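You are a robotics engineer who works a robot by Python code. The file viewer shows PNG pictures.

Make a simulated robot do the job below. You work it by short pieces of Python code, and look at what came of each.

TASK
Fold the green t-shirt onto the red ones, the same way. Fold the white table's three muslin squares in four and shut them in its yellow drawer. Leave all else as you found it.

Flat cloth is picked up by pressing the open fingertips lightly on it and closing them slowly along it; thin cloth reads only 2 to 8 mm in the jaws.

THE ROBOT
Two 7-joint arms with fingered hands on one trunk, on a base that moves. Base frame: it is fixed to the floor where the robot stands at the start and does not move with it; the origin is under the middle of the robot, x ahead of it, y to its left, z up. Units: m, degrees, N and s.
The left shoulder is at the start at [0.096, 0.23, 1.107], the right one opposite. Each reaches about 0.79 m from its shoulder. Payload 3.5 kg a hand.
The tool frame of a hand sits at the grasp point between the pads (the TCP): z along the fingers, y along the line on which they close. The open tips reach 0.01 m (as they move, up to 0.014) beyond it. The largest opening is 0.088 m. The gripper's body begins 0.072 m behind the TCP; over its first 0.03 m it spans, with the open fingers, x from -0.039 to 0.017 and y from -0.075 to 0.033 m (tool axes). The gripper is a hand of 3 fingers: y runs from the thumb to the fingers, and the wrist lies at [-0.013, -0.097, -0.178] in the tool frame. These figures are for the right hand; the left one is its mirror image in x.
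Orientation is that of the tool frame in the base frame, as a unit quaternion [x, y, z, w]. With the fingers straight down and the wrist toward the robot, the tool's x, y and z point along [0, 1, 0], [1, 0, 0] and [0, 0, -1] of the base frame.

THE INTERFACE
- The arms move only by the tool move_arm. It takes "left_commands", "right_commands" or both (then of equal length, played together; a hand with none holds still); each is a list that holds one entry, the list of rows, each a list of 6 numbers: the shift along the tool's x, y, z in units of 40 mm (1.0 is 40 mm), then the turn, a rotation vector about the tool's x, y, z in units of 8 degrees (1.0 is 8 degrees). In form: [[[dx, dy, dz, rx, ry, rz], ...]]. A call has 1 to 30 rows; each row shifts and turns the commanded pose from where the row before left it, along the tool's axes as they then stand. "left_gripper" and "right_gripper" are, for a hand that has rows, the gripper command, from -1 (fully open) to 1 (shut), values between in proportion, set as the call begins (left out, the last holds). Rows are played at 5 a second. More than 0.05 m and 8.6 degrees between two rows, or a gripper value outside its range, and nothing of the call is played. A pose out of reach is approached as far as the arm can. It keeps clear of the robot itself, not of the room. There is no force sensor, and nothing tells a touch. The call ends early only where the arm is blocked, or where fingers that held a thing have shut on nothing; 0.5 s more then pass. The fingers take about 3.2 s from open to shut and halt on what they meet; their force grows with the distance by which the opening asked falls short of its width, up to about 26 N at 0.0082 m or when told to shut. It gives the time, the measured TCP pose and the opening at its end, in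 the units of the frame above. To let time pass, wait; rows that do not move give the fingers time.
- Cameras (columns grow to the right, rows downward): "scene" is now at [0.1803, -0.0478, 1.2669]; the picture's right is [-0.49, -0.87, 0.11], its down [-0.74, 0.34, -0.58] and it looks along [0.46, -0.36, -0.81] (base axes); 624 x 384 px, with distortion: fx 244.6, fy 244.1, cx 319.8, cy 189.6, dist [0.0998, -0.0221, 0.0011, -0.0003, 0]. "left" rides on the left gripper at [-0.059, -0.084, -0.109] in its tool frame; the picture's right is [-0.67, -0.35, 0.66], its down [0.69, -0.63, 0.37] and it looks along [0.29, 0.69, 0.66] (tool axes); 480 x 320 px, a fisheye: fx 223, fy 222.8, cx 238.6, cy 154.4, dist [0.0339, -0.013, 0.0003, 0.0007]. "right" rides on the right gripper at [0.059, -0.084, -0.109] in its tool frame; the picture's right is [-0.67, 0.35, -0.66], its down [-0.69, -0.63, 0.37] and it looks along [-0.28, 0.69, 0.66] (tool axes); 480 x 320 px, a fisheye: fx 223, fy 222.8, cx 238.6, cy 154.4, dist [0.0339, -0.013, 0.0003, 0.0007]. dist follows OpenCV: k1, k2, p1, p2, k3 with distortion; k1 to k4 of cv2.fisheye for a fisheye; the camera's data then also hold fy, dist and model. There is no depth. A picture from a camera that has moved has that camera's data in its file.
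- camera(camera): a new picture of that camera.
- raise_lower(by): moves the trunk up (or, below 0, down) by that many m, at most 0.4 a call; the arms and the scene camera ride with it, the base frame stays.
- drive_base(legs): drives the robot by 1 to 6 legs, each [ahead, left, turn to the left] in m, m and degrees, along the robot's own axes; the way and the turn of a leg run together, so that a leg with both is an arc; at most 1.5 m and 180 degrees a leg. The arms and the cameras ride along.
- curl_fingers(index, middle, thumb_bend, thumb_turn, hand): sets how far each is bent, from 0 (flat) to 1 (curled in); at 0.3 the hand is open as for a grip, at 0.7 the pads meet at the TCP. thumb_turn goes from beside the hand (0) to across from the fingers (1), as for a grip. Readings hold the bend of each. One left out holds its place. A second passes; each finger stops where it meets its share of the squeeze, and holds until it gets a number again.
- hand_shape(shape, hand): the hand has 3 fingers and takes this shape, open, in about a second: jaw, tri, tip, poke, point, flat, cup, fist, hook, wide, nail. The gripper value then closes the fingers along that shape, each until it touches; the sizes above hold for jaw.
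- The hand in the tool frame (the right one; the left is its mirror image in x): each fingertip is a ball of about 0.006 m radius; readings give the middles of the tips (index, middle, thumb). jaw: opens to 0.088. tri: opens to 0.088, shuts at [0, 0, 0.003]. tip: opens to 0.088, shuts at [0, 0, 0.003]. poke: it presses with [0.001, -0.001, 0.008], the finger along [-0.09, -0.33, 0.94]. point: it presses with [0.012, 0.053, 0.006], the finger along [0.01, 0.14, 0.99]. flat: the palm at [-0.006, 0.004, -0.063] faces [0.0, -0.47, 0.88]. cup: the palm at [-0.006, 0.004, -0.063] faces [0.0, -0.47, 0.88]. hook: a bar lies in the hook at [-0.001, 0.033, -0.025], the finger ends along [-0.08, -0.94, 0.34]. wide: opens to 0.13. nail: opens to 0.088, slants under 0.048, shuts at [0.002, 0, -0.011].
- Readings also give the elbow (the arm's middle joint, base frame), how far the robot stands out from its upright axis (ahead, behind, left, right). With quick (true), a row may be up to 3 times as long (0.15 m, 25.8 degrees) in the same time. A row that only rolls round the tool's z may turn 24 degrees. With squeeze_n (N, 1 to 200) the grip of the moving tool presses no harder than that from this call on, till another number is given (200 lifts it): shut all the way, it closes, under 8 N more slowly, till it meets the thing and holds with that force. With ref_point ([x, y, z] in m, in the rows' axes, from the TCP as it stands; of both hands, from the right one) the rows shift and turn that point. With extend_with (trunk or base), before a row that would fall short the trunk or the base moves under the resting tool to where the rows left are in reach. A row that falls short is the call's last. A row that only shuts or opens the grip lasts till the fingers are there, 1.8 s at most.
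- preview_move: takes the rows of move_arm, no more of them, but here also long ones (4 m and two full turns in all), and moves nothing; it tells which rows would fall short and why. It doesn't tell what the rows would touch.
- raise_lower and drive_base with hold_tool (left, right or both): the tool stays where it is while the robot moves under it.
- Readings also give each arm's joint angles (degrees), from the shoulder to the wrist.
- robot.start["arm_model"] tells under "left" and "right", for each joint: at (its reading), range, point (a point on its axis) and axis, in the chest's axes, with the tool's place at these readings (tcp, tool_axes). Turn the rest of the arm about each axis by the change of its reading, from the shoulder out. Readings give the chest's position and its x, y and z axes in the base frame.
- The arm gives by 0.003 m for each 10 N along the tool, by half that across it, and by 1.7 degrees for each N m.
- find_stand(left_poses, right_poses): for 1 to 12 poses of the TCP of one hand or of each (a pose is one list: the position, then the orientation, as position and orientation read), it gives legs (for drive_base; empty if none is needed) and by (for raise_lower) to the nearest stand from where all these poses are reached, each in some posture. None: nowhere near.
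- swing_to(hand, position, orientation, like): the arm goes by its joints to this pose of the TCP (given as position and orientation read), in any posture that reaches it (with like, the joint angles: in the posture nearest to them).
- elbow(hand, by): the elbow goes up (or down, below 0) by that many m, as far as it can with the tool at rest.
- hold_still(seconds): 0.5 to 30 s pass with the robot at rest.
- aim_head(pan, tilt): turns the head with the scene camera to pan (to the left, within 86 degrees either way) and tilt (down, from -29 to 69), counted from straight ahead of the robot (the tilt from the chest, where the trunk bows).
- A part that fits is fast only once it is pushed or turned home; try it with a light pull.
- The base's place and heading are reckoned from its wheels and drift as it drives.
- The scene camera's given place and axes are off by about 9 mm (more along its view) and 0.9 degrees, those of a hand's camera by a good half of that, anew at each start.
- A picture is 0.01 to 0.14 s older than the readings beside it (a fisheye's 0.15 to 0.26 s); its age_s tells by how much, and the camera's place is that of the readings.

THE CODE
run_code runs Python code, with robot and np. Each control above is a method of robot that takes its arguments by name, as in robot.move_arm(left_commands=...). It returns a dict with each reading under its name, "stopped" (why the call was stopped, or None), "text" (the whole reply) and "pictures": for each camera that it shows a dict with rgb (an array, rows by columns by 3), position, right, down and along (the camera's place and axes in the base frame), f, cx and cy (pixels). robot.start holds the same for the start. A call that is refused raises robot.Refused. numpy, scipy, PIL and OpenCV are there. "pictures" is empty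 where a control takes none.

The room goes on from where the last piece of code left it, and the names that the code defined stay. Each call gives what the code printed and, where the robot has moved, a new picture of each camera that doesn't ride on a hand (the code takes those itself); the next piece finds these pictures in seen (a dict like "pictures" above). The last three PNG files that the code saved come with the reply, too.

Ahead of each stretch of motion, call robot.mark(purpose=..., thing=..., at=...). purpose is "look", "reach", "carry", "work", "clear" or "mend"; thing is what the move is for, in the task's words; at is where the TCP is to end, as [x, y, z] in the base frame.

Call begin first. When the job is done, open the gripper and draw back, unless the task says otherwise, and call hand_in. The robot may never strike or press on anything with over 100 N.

Request:
begin()

```text
The code runs in /workdir/runs/start0.
clock: 0.0
left_position: [0.4671, -0.0215, 1.1328]
left_orientation: [0.707, 0.707, -0.001, -0.001]
left_width: 0.0877
left_shape: jaw
left_bend: [0.3, 0.3, 0.3, 0.97]
left_fingertips: [[-0.0048, 0.0489, 0.0014], [0.0093, 0.05, 0.0025], [-0.0007, -0.0497, 0.0009]]
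left_joint angles: [133.6, 43.9, -75.6, 101.7, 125.3, -111.7, 123.8]
left_elbow: [0.338, 0.277, 1.281]
right_position: [0.2645, -0.406, 0.789]
right_orientation: [0.706, 0.708, -0.001, -0.001]
right_width: 0.0877
right_shape: jaw
right_bend: [0.3, 0.3, 0.3, 0.97]
right_fingertips: [[0.0052, 0.0492, 0.0021], [-0.0093, 0.0499, 0.0033], [-0.0001, -0.0502, 0.0018]]
right_joint angles: [-52.7, 61.7, 30.6, 143.2, 56.6, -49.5, 43.9]
right_elbow: [-0.099, -0.492, 1.051]
trunk travel left (down, up): [-0.167, 0.288]
robot x, y, heading: [-0.0012, 0.0004, -0.2]
stands out: [0.53, 0.23, 0.33, 0.56]
chest position: [0.0378, -0.0016, 1.0859]
chest axes: [[0.9758, 0.0003, -0.2186], [0.0, 1.0, 0.0014], [0.2186, -0.0014, 0.9758]]
head pan, tilt: [-30.0, 43.4]
at 0 s; pictures: scene
```

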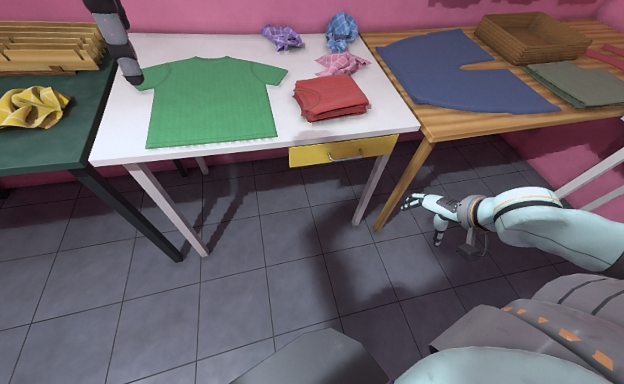

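```python
import numpy as np, cv2, json
from PIL import Image
s=robot.start
print(s.keys())
for k,v in s.items():
    if k not in('pictures','text'): print(k, v)
p=s['pictures']['scene']
print({k:v for k,v in p.items() if k!='rgb'})
im=Image.fromarray(p['rgb']); im.resize((1872,1152),Image.LANCZOS).save('s0.png')
```

```text
dict_keys(['stopped', 'text', 'clock', 'left_position', 'left_orientation', 'left_width', 'left_shape', 'left_bend', 'left_fingertips', 'left_joint angles', 'left_elbow', 'right_position', 'right_orientation', 'right_width', 'right_shape', 'right_bend', 'right_fingertips', 'right_joint angles', 'right_elbow', 'trunk travel left (down, up)', 'robot x, y, heading', 'stands out', 'chest position', 'chest axes', 'head pan, tilt', 'pictures', 'arm_model'])
stopped None
clock 0.0
left_position [0.4671, -0.0215, 1.1328]
left_orientation [0.707, 0.707, -0.001, -0.001]
left_width 0.0877
left_shape jaw
left_bend [0.3, 0.3, 0.3, 0.97]
left_fingertips [[-0.0048, 0.0489, 0.0014], [0.0093, 0.05, 0.0025], [-0.0007, -0.0497, 0.0009]]
left_joint angles [133.6, 43.9, -75.6, 101.7, 125.3, -111.7, 123.8]
left_elbow [0.338, 0.277, 1.281]
right_position [0.2645, -0.406, 0.789]
right_orientation [0.706, 0.708, -0.001, -0.001]
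right_width 0.0877
right_shape jaw
right_bend [0.3, 0.3, 0.3, 0.97]
right_fingertips [[0.0052, 0.0492, 0.0021], [-0.0093, 0.0499, 0.0033], [-0.0001, -0.0502, 0.0018]]
right_joint angles [-52.7, 61.7, 30.6, 143.2, 56.6, -49.5, 43.9]
right_elbow [-0.099, -0.492, 1.051]
trunk travel left (down, up) [-0.167, 0.288]
robot x, y, heading [-0.0012, 0.0004, -0.2]
stands out [0.53, 0.23, 0.33, 0.56]
chest position [0.0378, -0.0016, 1.0859]
chest axes [[0.9758, 0.0003, -0.2186], [0.0, 1.0, 0.0014], [0.2186, -0.0014, 0.9758]]
head pan, tilt [-30.0, 43.4]
arm_model {'left': {'at': [133.58, 43.89, -75.56, 101.65, 125.27, -111.72, 123.76], 'range': [[-66.0, 170.0], [-23.0, 147.0], [-147.0, 147.0], [2.0, 144.0], [-164.0, 164.0], [-164.0, 164.0], [-172.0, 172.0]], 'point': [[0.0375, 0.1746, 0.0006], [0.0518, 0.232, 0.0326], [0.1102, 0.2545, 0.0979], [0.2504, 0.2788, 0.256], [0.2703, 0.1888, 0.2827], [0.2721, -0.0052, 0.2934], [0.3141, -0.0053, 0.2578]], 'axis': [[0.0003, -0.9558, -0.2942], [-0.6909, -0.2129, 0.6909], [-0.6457, -0.2482, -0.7221], [0.7502, -0.0295, -0.6606], [-0.0093, 0.9984, -0.0551], [-0.8472, 0.4806, -0.2265], [-0.7627, 0.0012, 0.6468]], 'slides': [False, False, False, False, False, False, False], 'tcp': [0.4057, -0.0182, 0.1413], 'tool_axes': [[-0.0002, 1.0, -0.0022], [0.9755, 0.0007, 0.2198], [0.2198, -0.0021, -0.9755]]}, 'right': {'at': [-52.72, 61.73, 30.58, 143.24, 56.58, -49.49, 43.89], 'range': [[-66.0, 170.0], [-23.0, 147.0], [-147.0, 147.0], [2.0, 144.0], [-164.0, 164.0], [-164.0, 164.0], [-172.0, 172.0]], 'point': [[0.0374, -0.1715, 0.001], [0.0215, -0.2365, 0.0086], [-0.0297, -0.3086, -0.01], [-0.126, -0.4908, -0.063], [-0.0314, -0.4839, -0.0779], [0.1506, -0.4162, -0.0852], [0.1925, -0.4163, -0.1209]], 'axis': [[-0.0009, -0.9549, 0.2969], [-0.6074, 0.2364, 0.7585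], [-0.5669, -0.7978, -0.2053], [0.1701, -0.3573, 0.9184], [0.9366, 0.3484, -0.0379], [0.771, -0.6225, 0.1344], [0.7612, -0.0007, -0.6485]], 'slides': [False, False, False, False, False, False, False], 'tcp': [0.2839, -0.4038, -0.2377], 'tool_axes': [[-0.0015, 1.0, -0.0029], [0.976, 0.0021, 0.2176], [0.2176, -0.0025, -0.976]]}}
{'position': array([ 0.1803, -0.0478,  1.2669]), 'right': array([-0.488 , -0.8661,  0.1081]), 'down': array([-0.7393,  0.3444, -0.5786]), 'along': array([ 0.4639, -0.3623, -0.8084]), 'f': 244.6, 'cx': 319.8, 'cy': 189.6, 'fy': 244.1, 'dist': array([ 0.0998, -0.0221,  0.0011, -0.0003,  0.    ]), 'model': 'radial', 'age_s': 0.036}
at 0 s; pictures: s0.png
```

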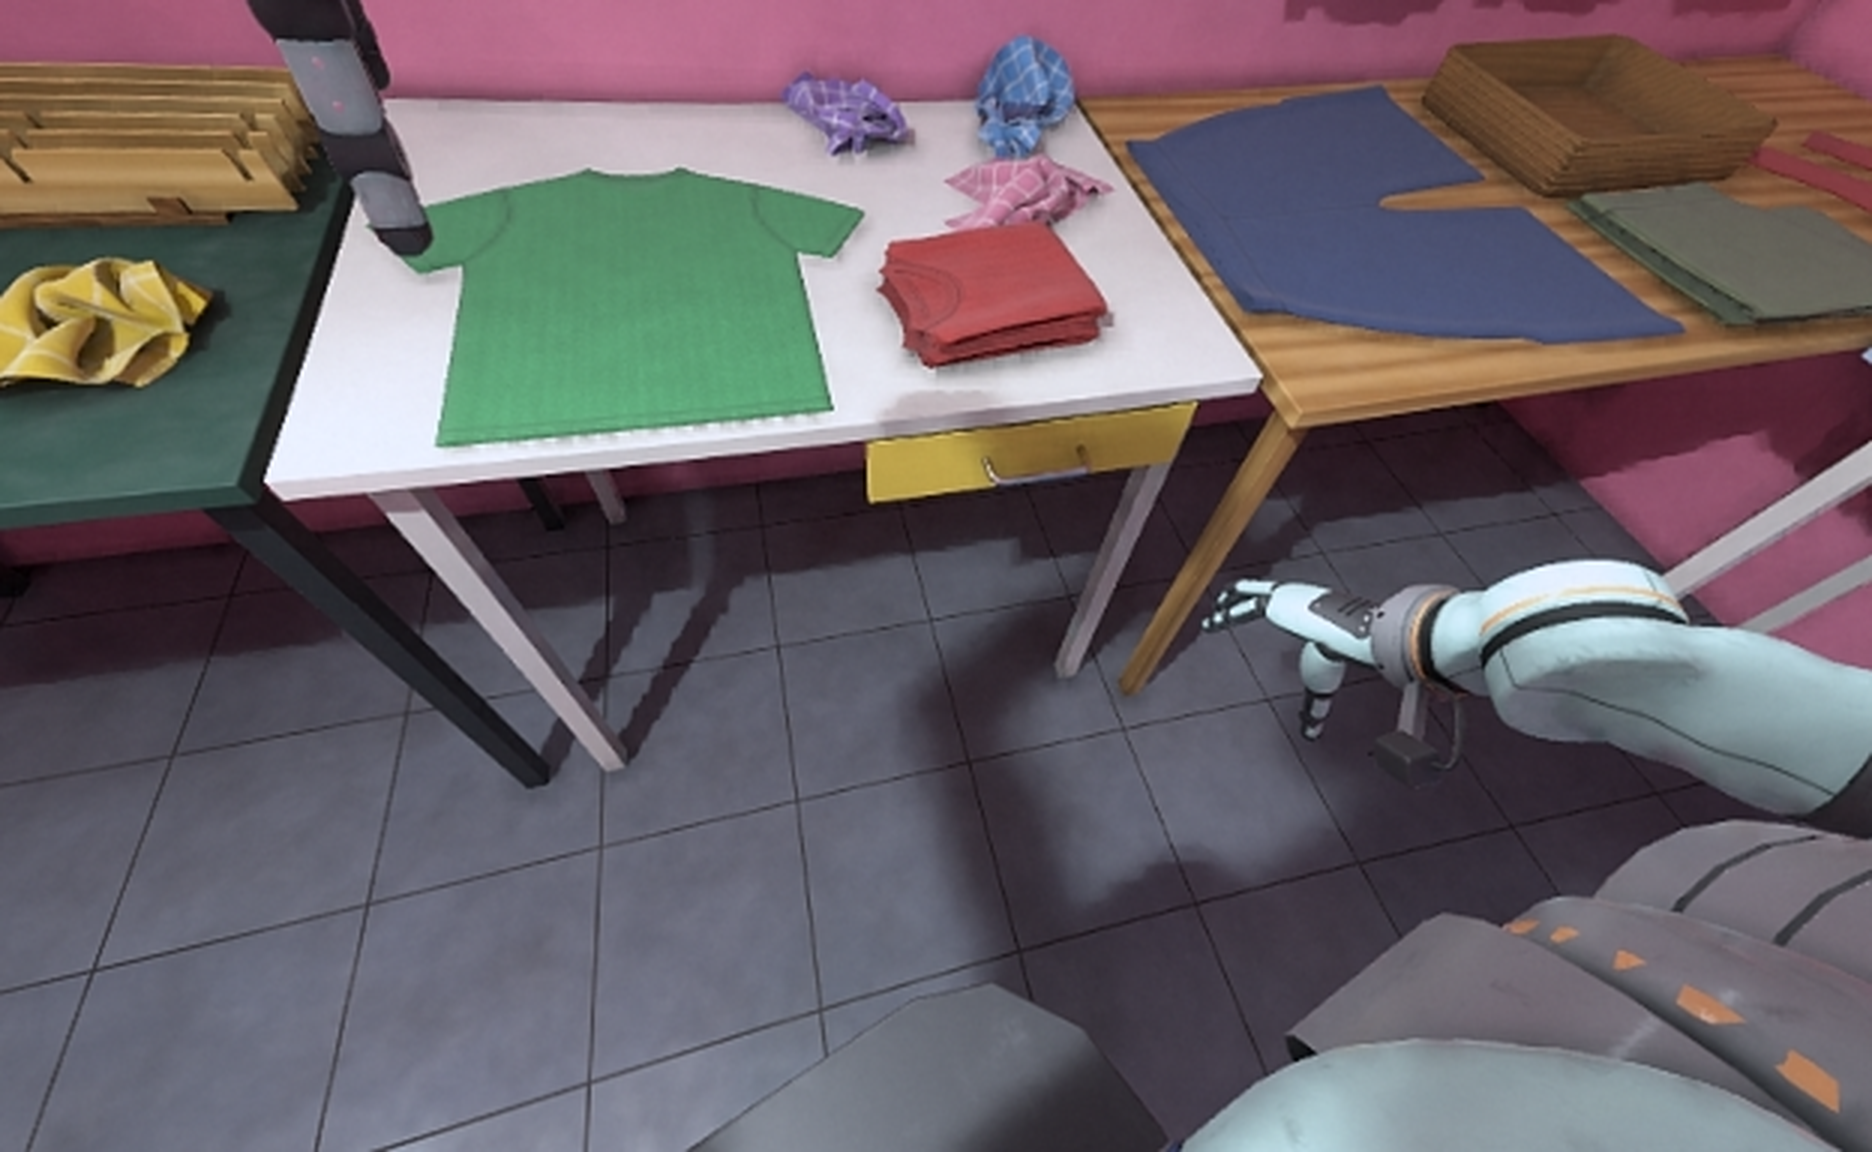

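```python
from scipy.spatial.transform import Rotation as Rot
def ray(p,u,v):
    K=np.array([[p['f'],0,p['cx']],[0,p.get('fy',p['f']),p['cy']],[0,0,1.]])
    pts=np.array([[[u,v]]],float)
    if p.get('model')=='radial':
        q=cv2.undistortPointsIter(pts,K,np.array(p['dist']),None,None,(3,100,1e-9))[0,0]
    else:
        q=cv2.fisheye.undistortPoints(pts,K,np.array(p['dist']).reshape(4,1))[0,0]
    d=q[0]*np.array(p['right'])+q[1]*np.array(p['down'])+np.array(p['along'])
    return np.array(p['position']),d/np.linalg.norm(d)
def onz(p,u,v,z):
    o,d=ray(p,u,v); return o+d*(z-o[2])/d[2]
def proj(p,P):
    P=np.atleast_2d(np.array(P,float))-np.array(p['position'])
    c=np.stack([P@p['right'],P@p['down'],P@p['along']],1)
    fx,fy=p['f'],p.get('fy',p['f'])
    if p.get('model')=='radial':
        x=c[:,0]/c[:,2];y=c[:,1]/c[:,2];r2=x*x+y*y
        k1,k2,p1,p2,k3=p['dist']
        s=1+k1*r2+k2*r2*r2+k3*r2**3
        xd=x*s+2*p1*x*y+p2*(r2+2*x*x); yd=y*s+p1*(r2+2*y*y)+2*p2*x*y
        bad=(c[:,2]<=0)|(r2>3.2)
        xd=np.where(bad,-1e3,xd);yd=np.where(bad,-1e3,yd)
    else:
        r=np.hypot(c[:,0],c[:,1])+1e-12; th=np.arctan2(r,c[:,2]); k=p['dist']
        td=th*(1+k[0]*th**2+k[1]*th**4+k[2]*th**6+k[3]*th**8)
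        xd=td*c[:,0]/r; yd=td*c[:,1]/r
    return np.stack([fx*xd+p['cx'],fy*yd+p['cy']],1)
def tri(obs):
    A=np.zeros((3,3));b=np.zeros(3)
    for p,u,v in obs:
        o,d=ray(p,u,v);M=np.eye(3)-np.outer(d,d);A+=M;b+=M@o
    X=np.linalg.solve(A,b)
    res=[np.linalg.norm(np.cross(X-ray(p,u,v)[0],ray(p,u,v)[1])) for p,u,v in obs]
    return X,res
def save(p,name,k=3,box=None):
    im=Image.fromarray(p['rgb'])
    if box: im=im.crop(box)
    im.resize((int(im.width*k),int(im.height*k)),Image.LANCZOS).save(name)
def cam(n):
    return robot.camera(camera=n)['pictures'][n]
L0=cam('left');R0=cam('right');S0=cam('scene')
print({k:v for k,v in L0.items() if k!='rgb'})
save(L0,'l0.png');save(R0,'r0.png')
for z in (0.7,0.75,0.8):
    print(z,[np.round(onz(S0,u/3,v/3,z),3) for u,v in [(268,482),(1260,377),(1078,102),(385,100)]])
print([np.round(onz(S0,u/3,v/3,0),3) for u,v in [(615,770),(1068,678),(615,523)]])
```

```text
{'position': array([ 0.3842, -0.0796,  1.2412]), 'right': array([-0.3495, -0.6698, -0.6551]), 'down': array([-0.6309,  0.6852, -0.3639]), 'along': array([ 0.6926,  0.2861, -0.6622]), 'f': 223.0, 'cx': 238.6, 'cy': 154.4, 'fy': 222.8, 'dist': array([ 0.0339, -0.013 ,  0.0003,  0.0007]), 'model': 'fisheye', 'age_s': 0.216}
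0.7 [array([0.841, 0.199, 0.7  ]), array([ 0.601, -0.782,  0.7  ]), array([ 1.279, -0.973,  0.7  ]), array([1.504, 0.02 , 0.7  ])]
0.75 [array([0.783, 0.177, 0.75 ]), array([ 0.564, -0.717,  0.75 ]), array([ 1.182, -0.891,  0.75 ]), array([1.388, 0.014, 0.75 ])]
0.8 [array([0.725, 0.155, 0.8  ]), array([ 0.527, -0.653,  0.8  ]), array([ 1.085, -0.81 ,  0.8  ]), array([1.271, 0.008, 0.8  ])]
[array([0.793, 0.109, 0.   ]), array([ 0.587, -0.681,  0.   ]), array([ 1.31 , -0.025,  0.   ])]
at 0 s; pictures: l0.png, r0.png
```

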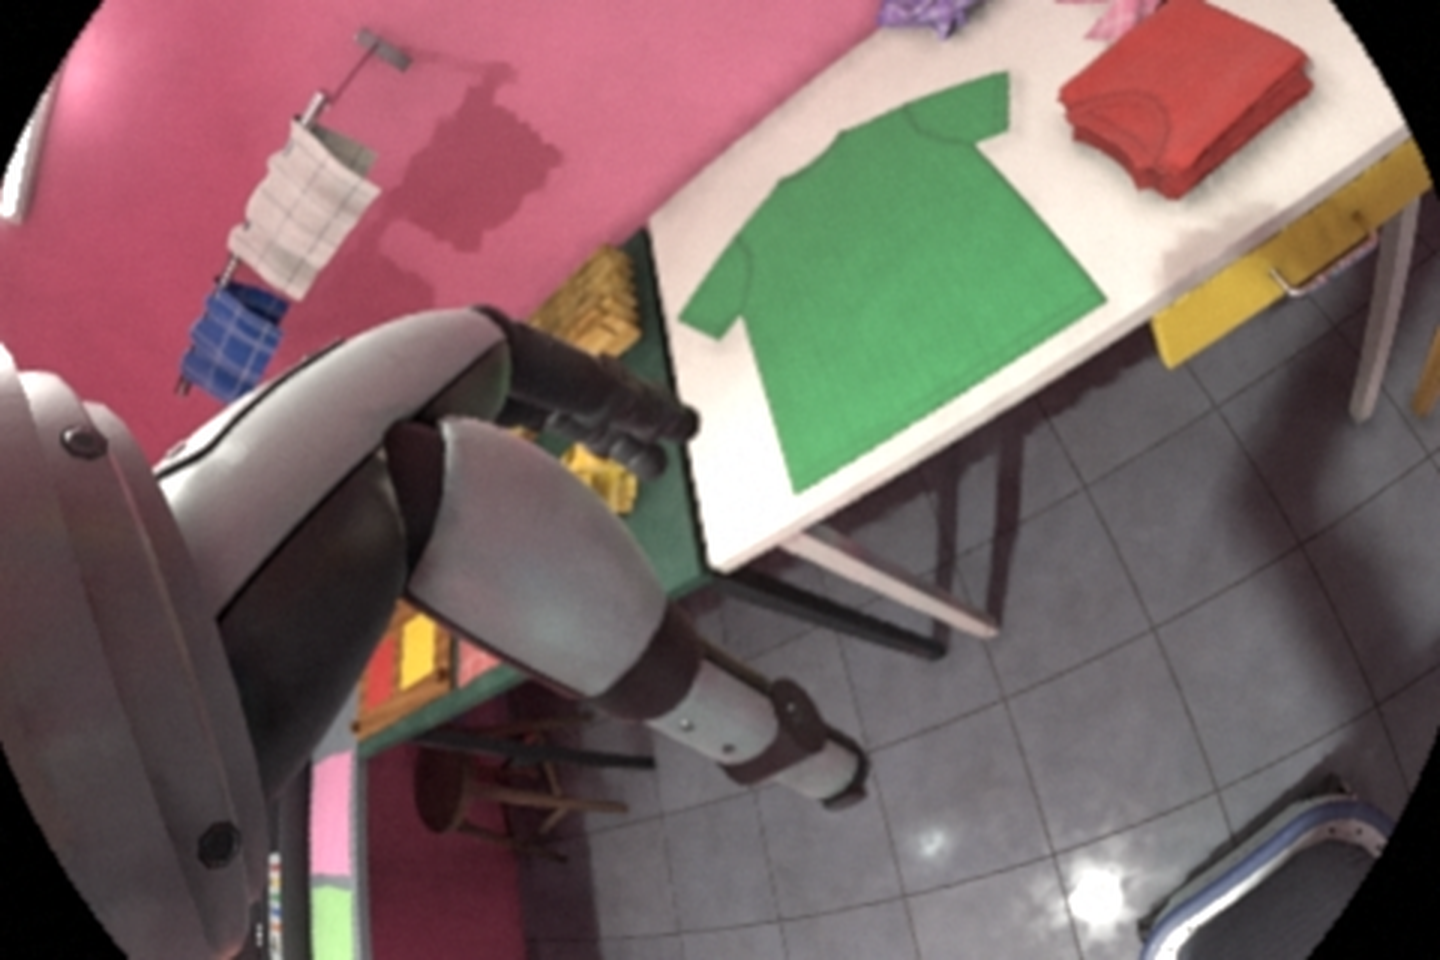

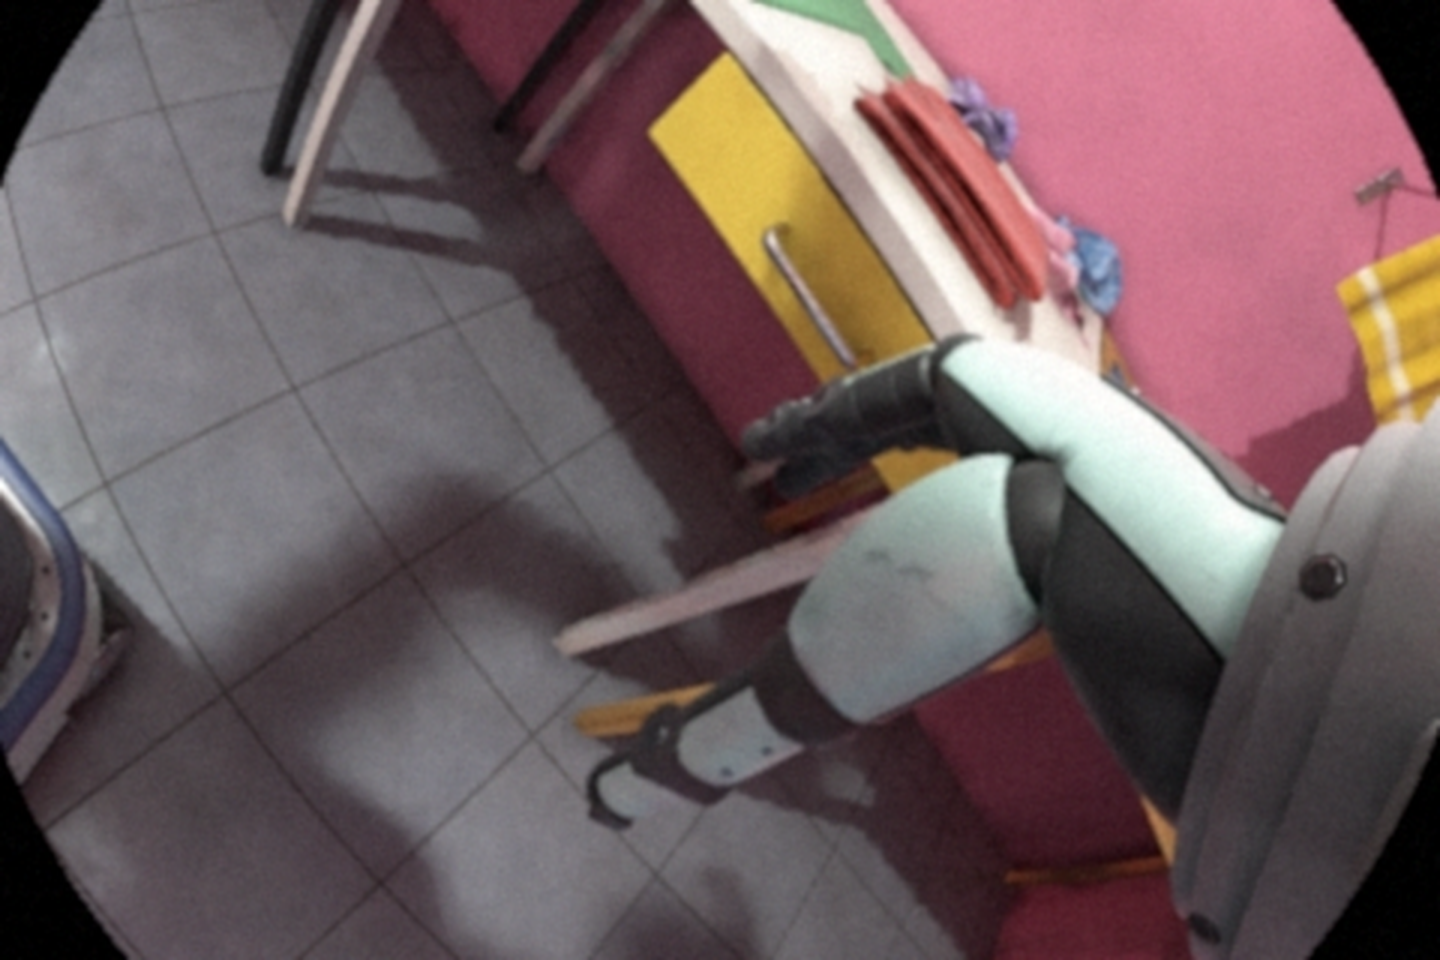

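```python
def U(u,v,k=3): return ((u+.5)/k-.5,(v+.5)/k-.5)
def T(*obs): 
    X,r=tri([(p,)+U(u,v) for p,u,v in obs]); return np.round(X,3),np.round(r,4)
print('hemL',T((S0,437,445),(L0,796,493)))
print('hemR',T((S0,832,409),(L0,1107,299)))
print('slR',T((S0,864,213),(L0,1009,71)))
print('slR2',T((S0,835,258),(L0,1009,130)))
print('slL2',T((S0,418,273),(L0,718,339)))
print('tblFL',T((S0,268,482),(L0,712,563)))
print('drawBL',T((S0,870,503),(L0,1171,369),(R0,648,132)),T((S0,870,503),(R0,648,132)),T((L0,1171,369),(R0,648,132)))
print('handleL',T((S0,996,481),(L0,1292,292),(R0,768,240)))
print('leg',T((S0,615,770),(L0,996,634),(R0,290,225)))
```

```text
hemL (array([0.788, 0.07 , 0.748]), array([0.0042, 0.0042]))
hemR (array([ 0.691, -0.252,  0.763]), array([0.0022, 0.0022]))
slR (array([ 1.006, -0.438,  0.754]), array([0.0001, 0.0001]))
slR2 (array([ 0.947, -0.369,  0.742]), array([0.0024, 0.0024]))
slL2 (array([1.088, 0.05 , 0.721]), array([0.0063, 0.0063]))
tblFL (array([0.799, 0.188, 0.743]), array([0.0072, 0.0072]))
drawBL (array([ 0.659, -0.274,  0.641]), array([0.0065, 0.0024, 0.0065])) (array([ 0.653, -0.275,  0.645]), array([0.0061, 0.0061])) (array([ 0.661, -0.272,  0.638]), array([0.0033, 0.0033]))
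handleL (array([ 0.6  , -0.395,  0.684]), array([0.0066, 0.0022, 0.0054]))
leg (array([ 0.803,  0.119, -0.005]), array([0.0094, 0.0089, 0.0048]))
at 0 s; pictures: none, as the robot has not moved
```

```python
def topview(p,z,x0,x1,y0,y1,res=0.001,name=None,grid=0.05,frame=None,marks=None):
    # up = +x, left = +y ; frame=(origin(2),heading deg)
    H=int(round((x1-x0)/res));W=int(round((y1-y0)/res))
    xs=x1-(np.arange(H)+.5)*res; ys=y1-(np.arange(W)+.5)*res
    X,Y=np.meshgrid(xs,ys,indexing='ij')
    P=np.stack([X.ravel(),Y.ravel(),np.full(X.size,z)],1)
    if frame is not None:
        o,h=frame;c,s_=np.cos(np.radians(h)),np.sin(np.radians(h))
        P=np.stack([o[0]+c*P[:,0]-s_*P[:,1],o[1]+s_*P[:,0]+c*P[:,1],P[:,2]],1)
    uv=proj(p,P).astype(np.float32)
    out=cv2.remap(p['rgb'],uv[:,0].reshape(H,W),uv[:,1].reshape(H,W),cv2.INTER_CUBIC)
    out=np.ascontiguousarray(out)
    if grid:
        ov=out.copy()
        for gx in np.arange(np.ceil(x0/grid)*grid,x1,grid):
            r=int((x1-gx)/res);cv2.line(ov,(0,r),(W,r),(0,0,0),1)
        for gy in np.arange(np.ceil(y0/grid)*grid,y1,grid):
            c=int((y1-gy)/res);cv2.line(ov,(c,0),(c,H),(0,0,0),1)
        out=cv2.addWeighted(ov,.22,out,.78,0)
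        for gx in np.arange(np.ceil(x0/grid)*grid,x1,grid):
            r=int((x1-gx)/res);cv2.putText(out,'%.2f'%gx,(2,r-2),0,.45,(0,0,255),1)
        for gy in np.arange(np.ceil(y0/grid)*grid,y1,grid):
            c=int((y1-gy)/res);cv2.putText(out,'%.2f'%gy,(c-18,14),0,.42,(0,0,255),1)
    if marks is not None:
        for m in marks: cv2.circle(out,(int((y1-m[1])/res),int((x1-m[0])/res)),4,(255,255,0),1)
    if name: Image.fromarray(out).save(name)
    return out
topview(S0,0.75,0.45,1.45,-1.0,0.3,name='t0.png');
topview(L0,0.75,0.45,1.45,-1.0,0.3,name='t1.png');
```

```text
at 0 s; pictures: t0.png, t1.png
```

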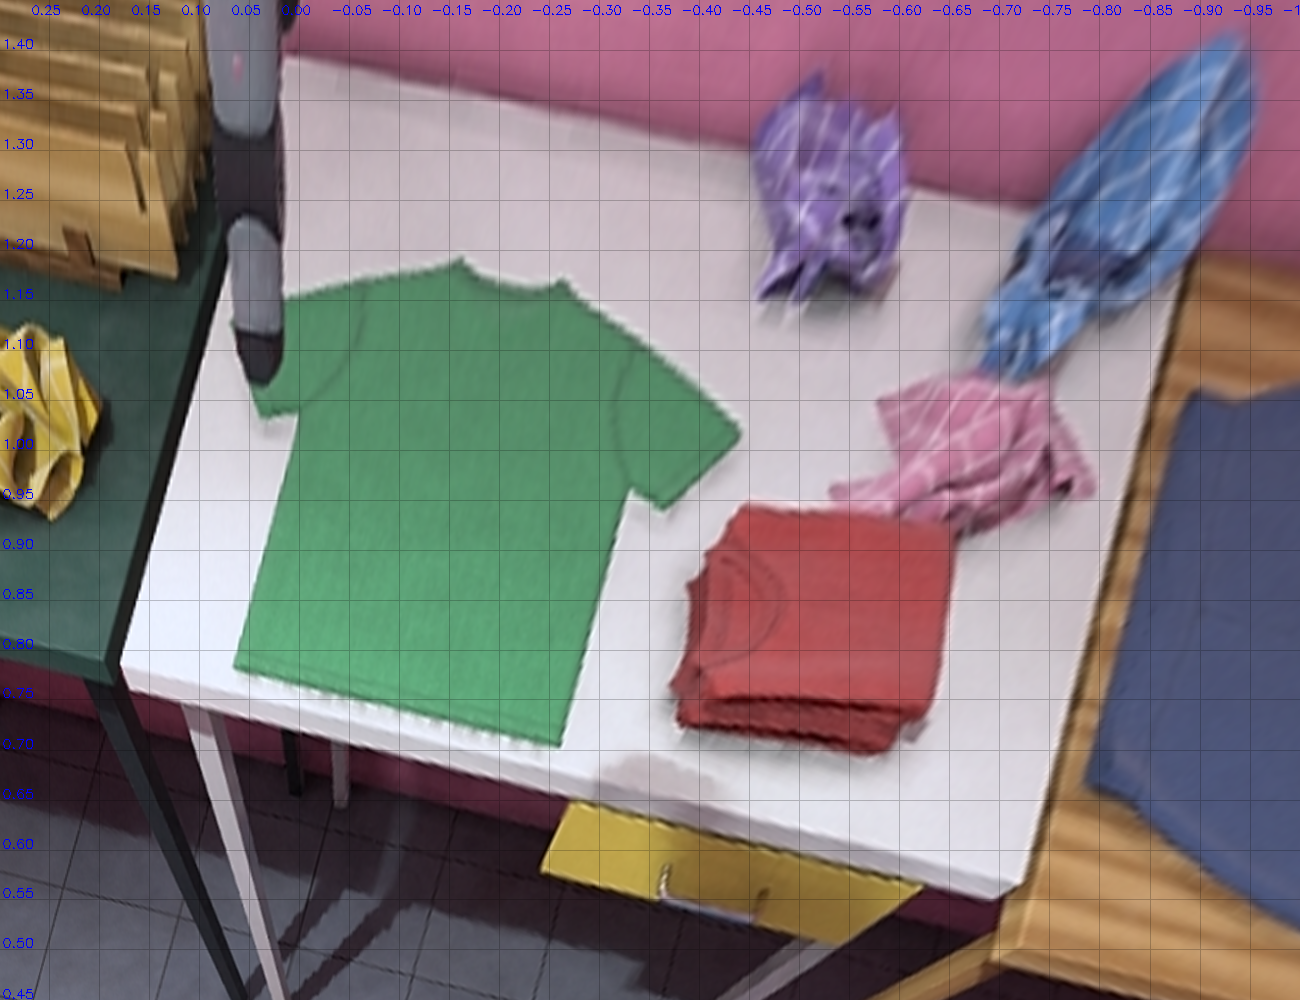

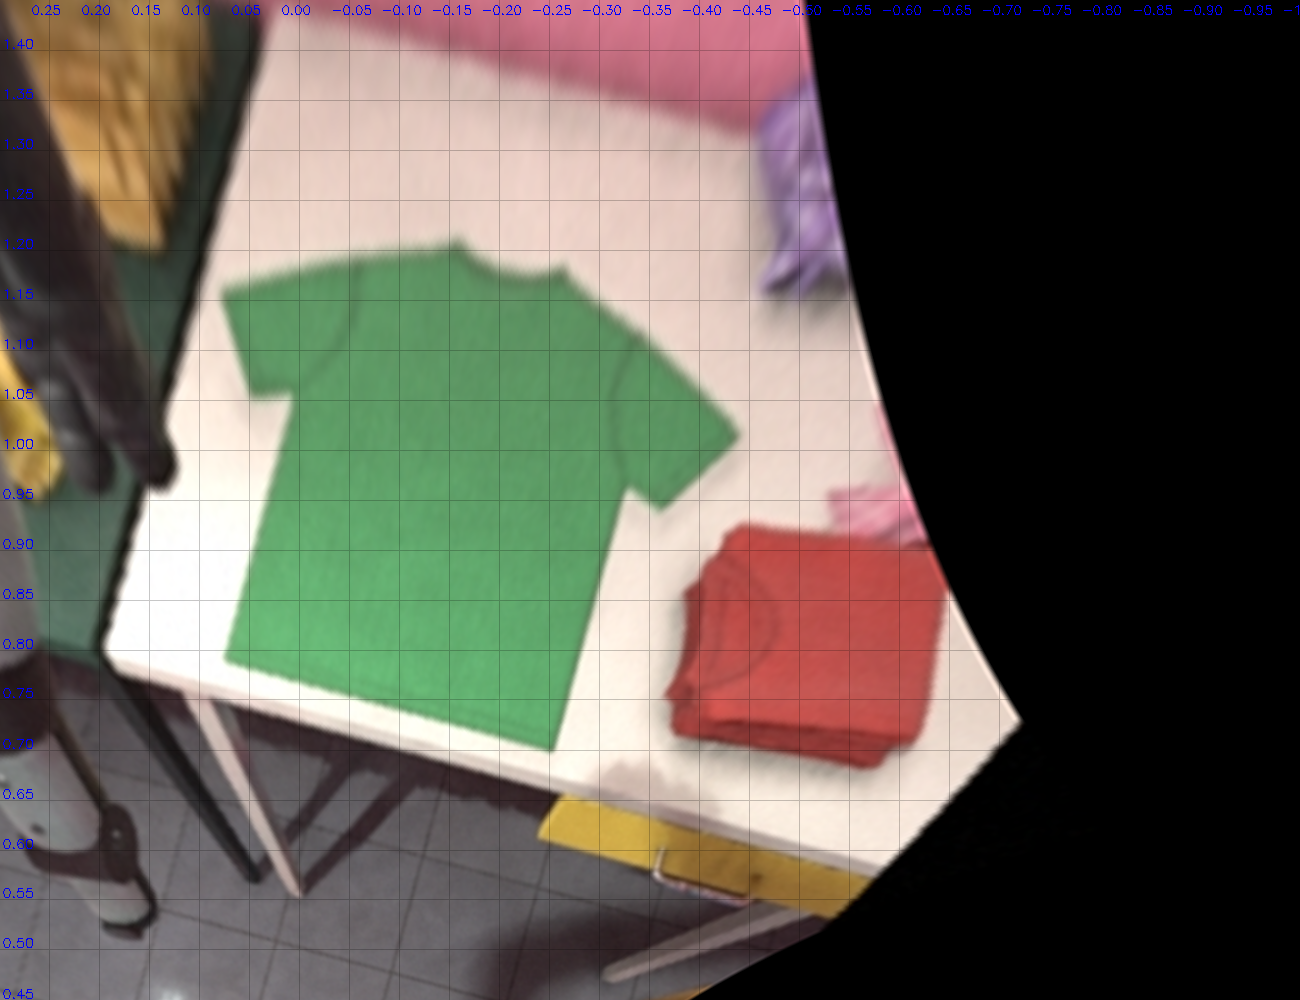

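```python
def avg(n,N=6):
    ps=[cam(n) for _ in range(N)]
    p=dict(ps[-1]); p['rgb']=np.clip(np.mean([q['rgb'].astype(float) for q in ps],0)+.5,0,255).astype(np.uint8); return p
S0=avg('scene');L0=avg('left');R0=avg('right')
save(S0,'a.png',10,(250,5,390,130))
save(L0,'b.png',10,(340,0,450,80))
save(R0,'c.png',9,(230,10,390,130))
print('red collar corner',T((S0,925,338),(L0,1178,172)))
print(np.round(onz(S0,*U(917,995),0.3),3),np.round(onz(S0,*U(995,985),0.3),3),np.round(onz(L0,*U(1340,780),0.3),3))
```

```text
red collar corner (array([ 0.673, -0.344,  0.835]), array([0.0024, 0.0024]))
[ 0.245 -0.149  0.3  ] [ 0.21  -0.231  0.3  ] [ 0.243 -0.171  0.3  ]
at 0 s; pictures: a.png, b.png, c.png
```

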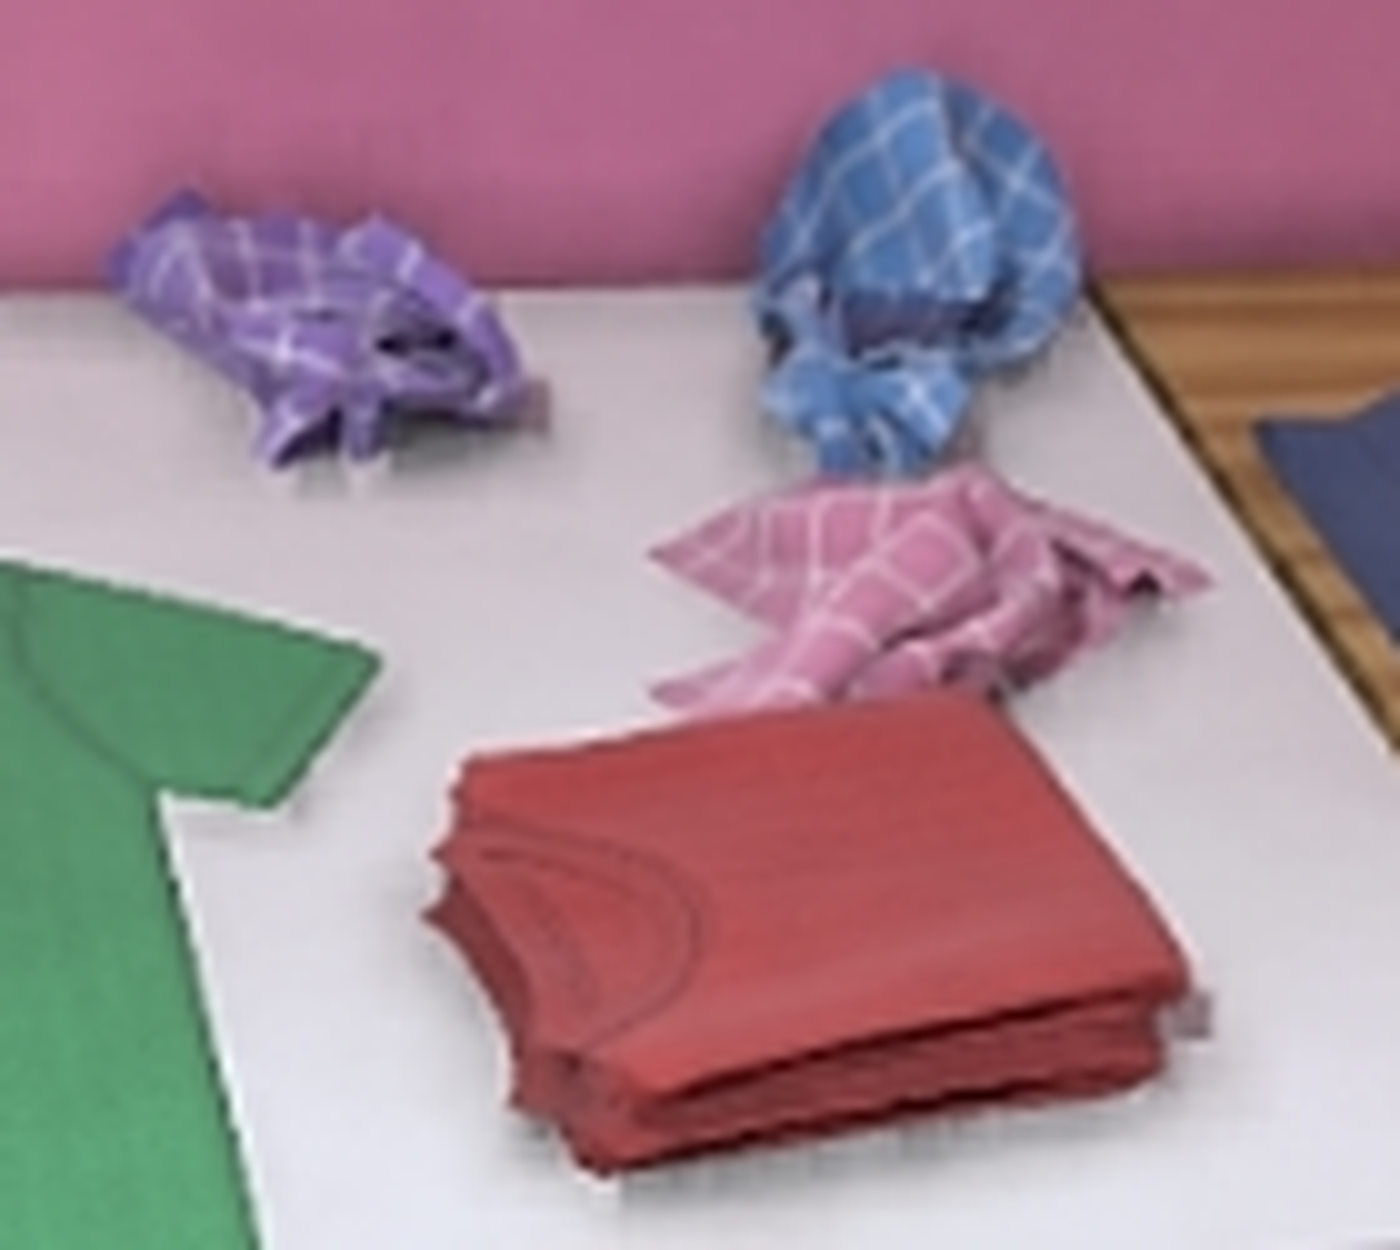

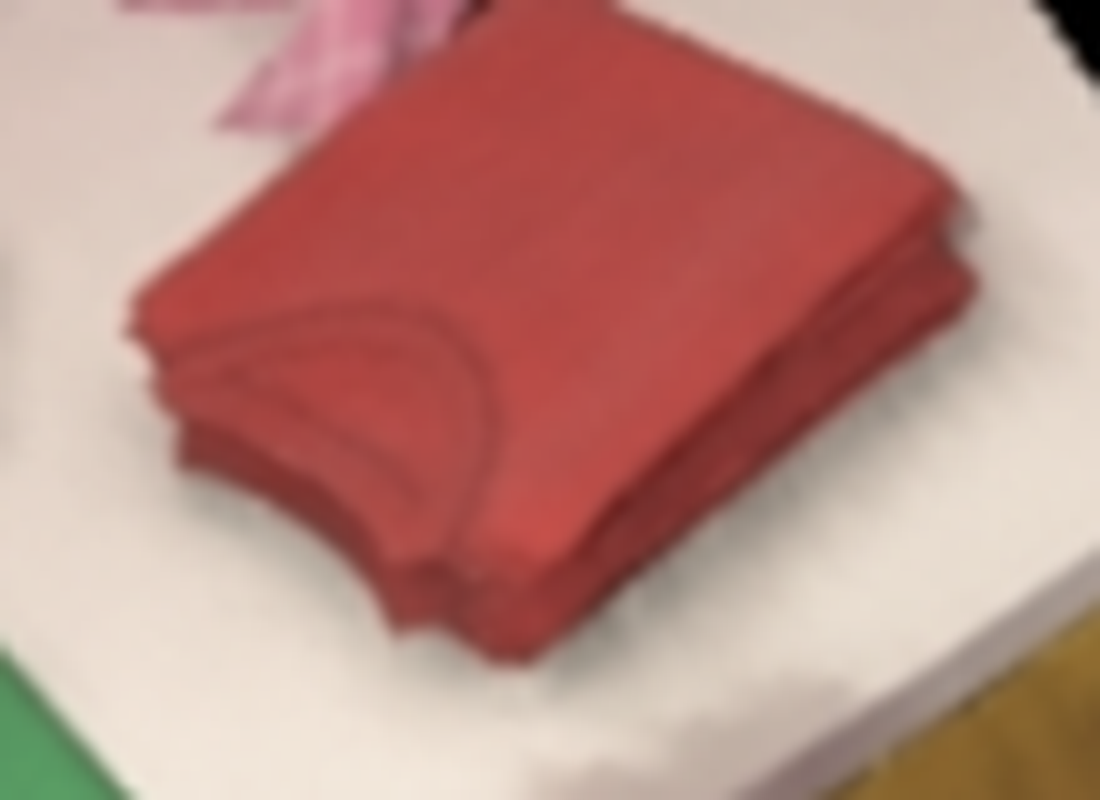

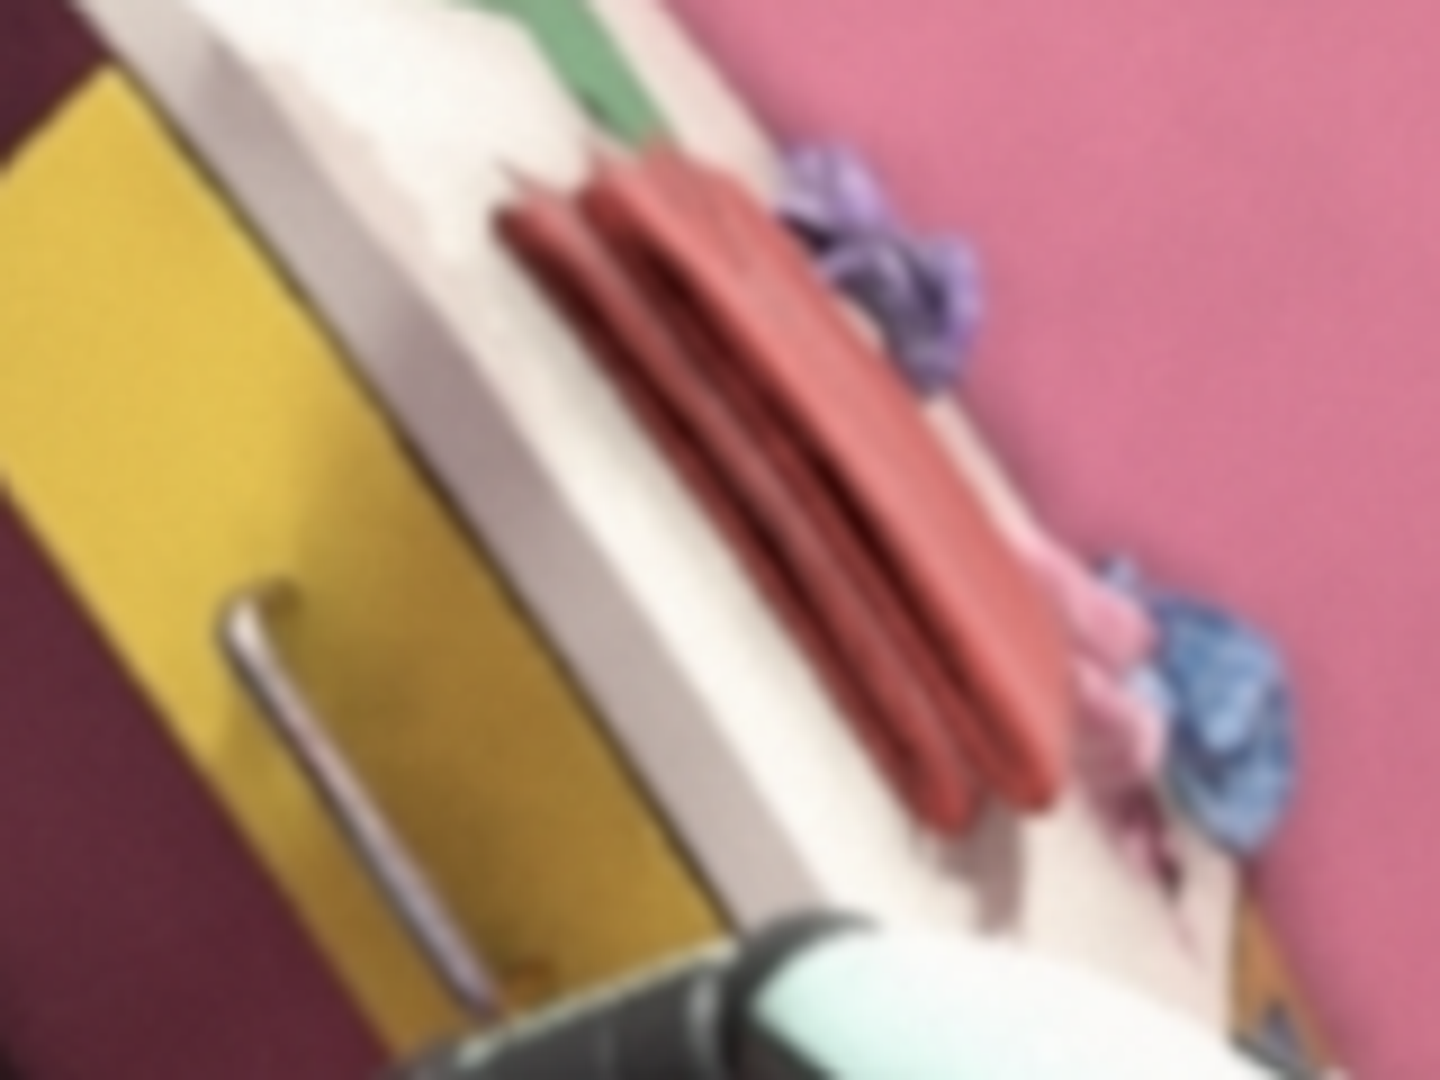

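```python
AM=robot.start['arm_model']
def fk(hand,q,full=False):
    m=AM[hand]; R=np.eye(3); t=np.zeros(3); pts=[]
    for i in range(7):
        a=np.array(m['axis'][i]);a=a/np.linalg.norm(a);p=np.array(m['point'][i])
        pts.append(R@p+t)
        Ri=Rot.from_rotvec(a*np.radians(q[i]-m['at'][i])).as_matrix()
        t=t+R@(p-Ri@p); R=R@Ri
    P=R@np.array(m['tcp'])+t; RR=R@np.array(m['tool_axes']).T
    return (P,RR,pts) if full else (P,RR)
cp=np.array(s['chest position']);cR=np.array(s['chest axes']).T
for h in('left','right'):
    P,RR,pts=fk(h,s[h+'_joint angles'],True); print(h,cp+cR@P,[np.round(cp+cR@x,3) for x in pts]); print(np.round(cR@RR,2))
# red pile
print('top near right',T((S0,*(np.array([250+1180/10,5+975/10])*3)),(L0,*(np.array([340+950/10,0+190/10])*3)),(R0,*(np.array([230+1055/9,10+790/9])*3))))
print('top near left',T((S0,*(np.array([250+630/10,5+1100/10])*3)),(L0,*(np.array([340+535/10,0+570/10])*3)),(R0,*(np.array([230+585/9,10+195/9])*3))))
print('bottom near left',T((S0,*(np.array([250+590/10,5+1170/10])*3)),(L0,*(np.array([340+510/10,0+660/10])*3)),(R0,*(np.array([230+497/9,10+215/9])*3))))
print('top far left',T((S0,*(np.array([250+468/10,5+760/10])*3)),(L0,*(np.array([340+135/10,0+300/10])*3))))
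FR=((0.677,-0.266),-14.3)
topview(S0,0.79,-0.05,0.40,-0.45,0.05,res=0.0005,name='a.png',frame=FR);
topview(S0,0.75,-0.1,0.70,-0.55,0.55,res=0.001,name='b.png',frame=FR);
topview(L0,0.75,-0.1,0.70,-0.55,0.55,res=0.001,name='c.png',frame=FR);
```

```text
left [ 0.46434844 -0.01982341  1.13483184] [array([0.075, 0.173, 1.079]), array([0.095, 0.23 , 1.107]), array([0.167, 0.253, 1.158]), array([0.338, 0.277, 1.281]), array([0.363, 0.187, 1.303]), array([ 0.367, -0.007,  1.313]), array([ 0.4  , -0.007,  1.269])]
[[-0.  1.  0.]
 [ 1.  0. -0.]
 [-0.  0. -1.]]
right [ 0.2629752  -0.40530394  0.79133128] [array([ 0.075, -0.173,  1.078]), array([ 0.061, -0.238,  1.089]), array([ 0.007, -0.31 ,  1.082]), array([-0.099, -0.492,  1.051]), array([-0.01 , -0.485,  1.016]), array([ 0.166, -0.418,  0.969]), array([ 0.199, -0.418,  0.925])]
[[-0.  1. -0.]
 [ 1.  0. -0.]
 [-0. -0. -1.]]
top near right (array([ 0.679, -0.56 ,  0.8  ]), array([0.0058, 0.0025, 0.0038]))
top near left (array([ 0.702, -0.373,  0.792]), array([0.0046, 0.0037, 0.0082]))
bottom near left (array([ 0.705, -0.362,  0.768]), array([0.0045, 0.0018, 0.006 ]))
top far left (array([ 0.869, -0.404,  0.8  ]), array([0.001, 0.001]))
at 0 s; pictures: a.png, b.png, c.png
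```

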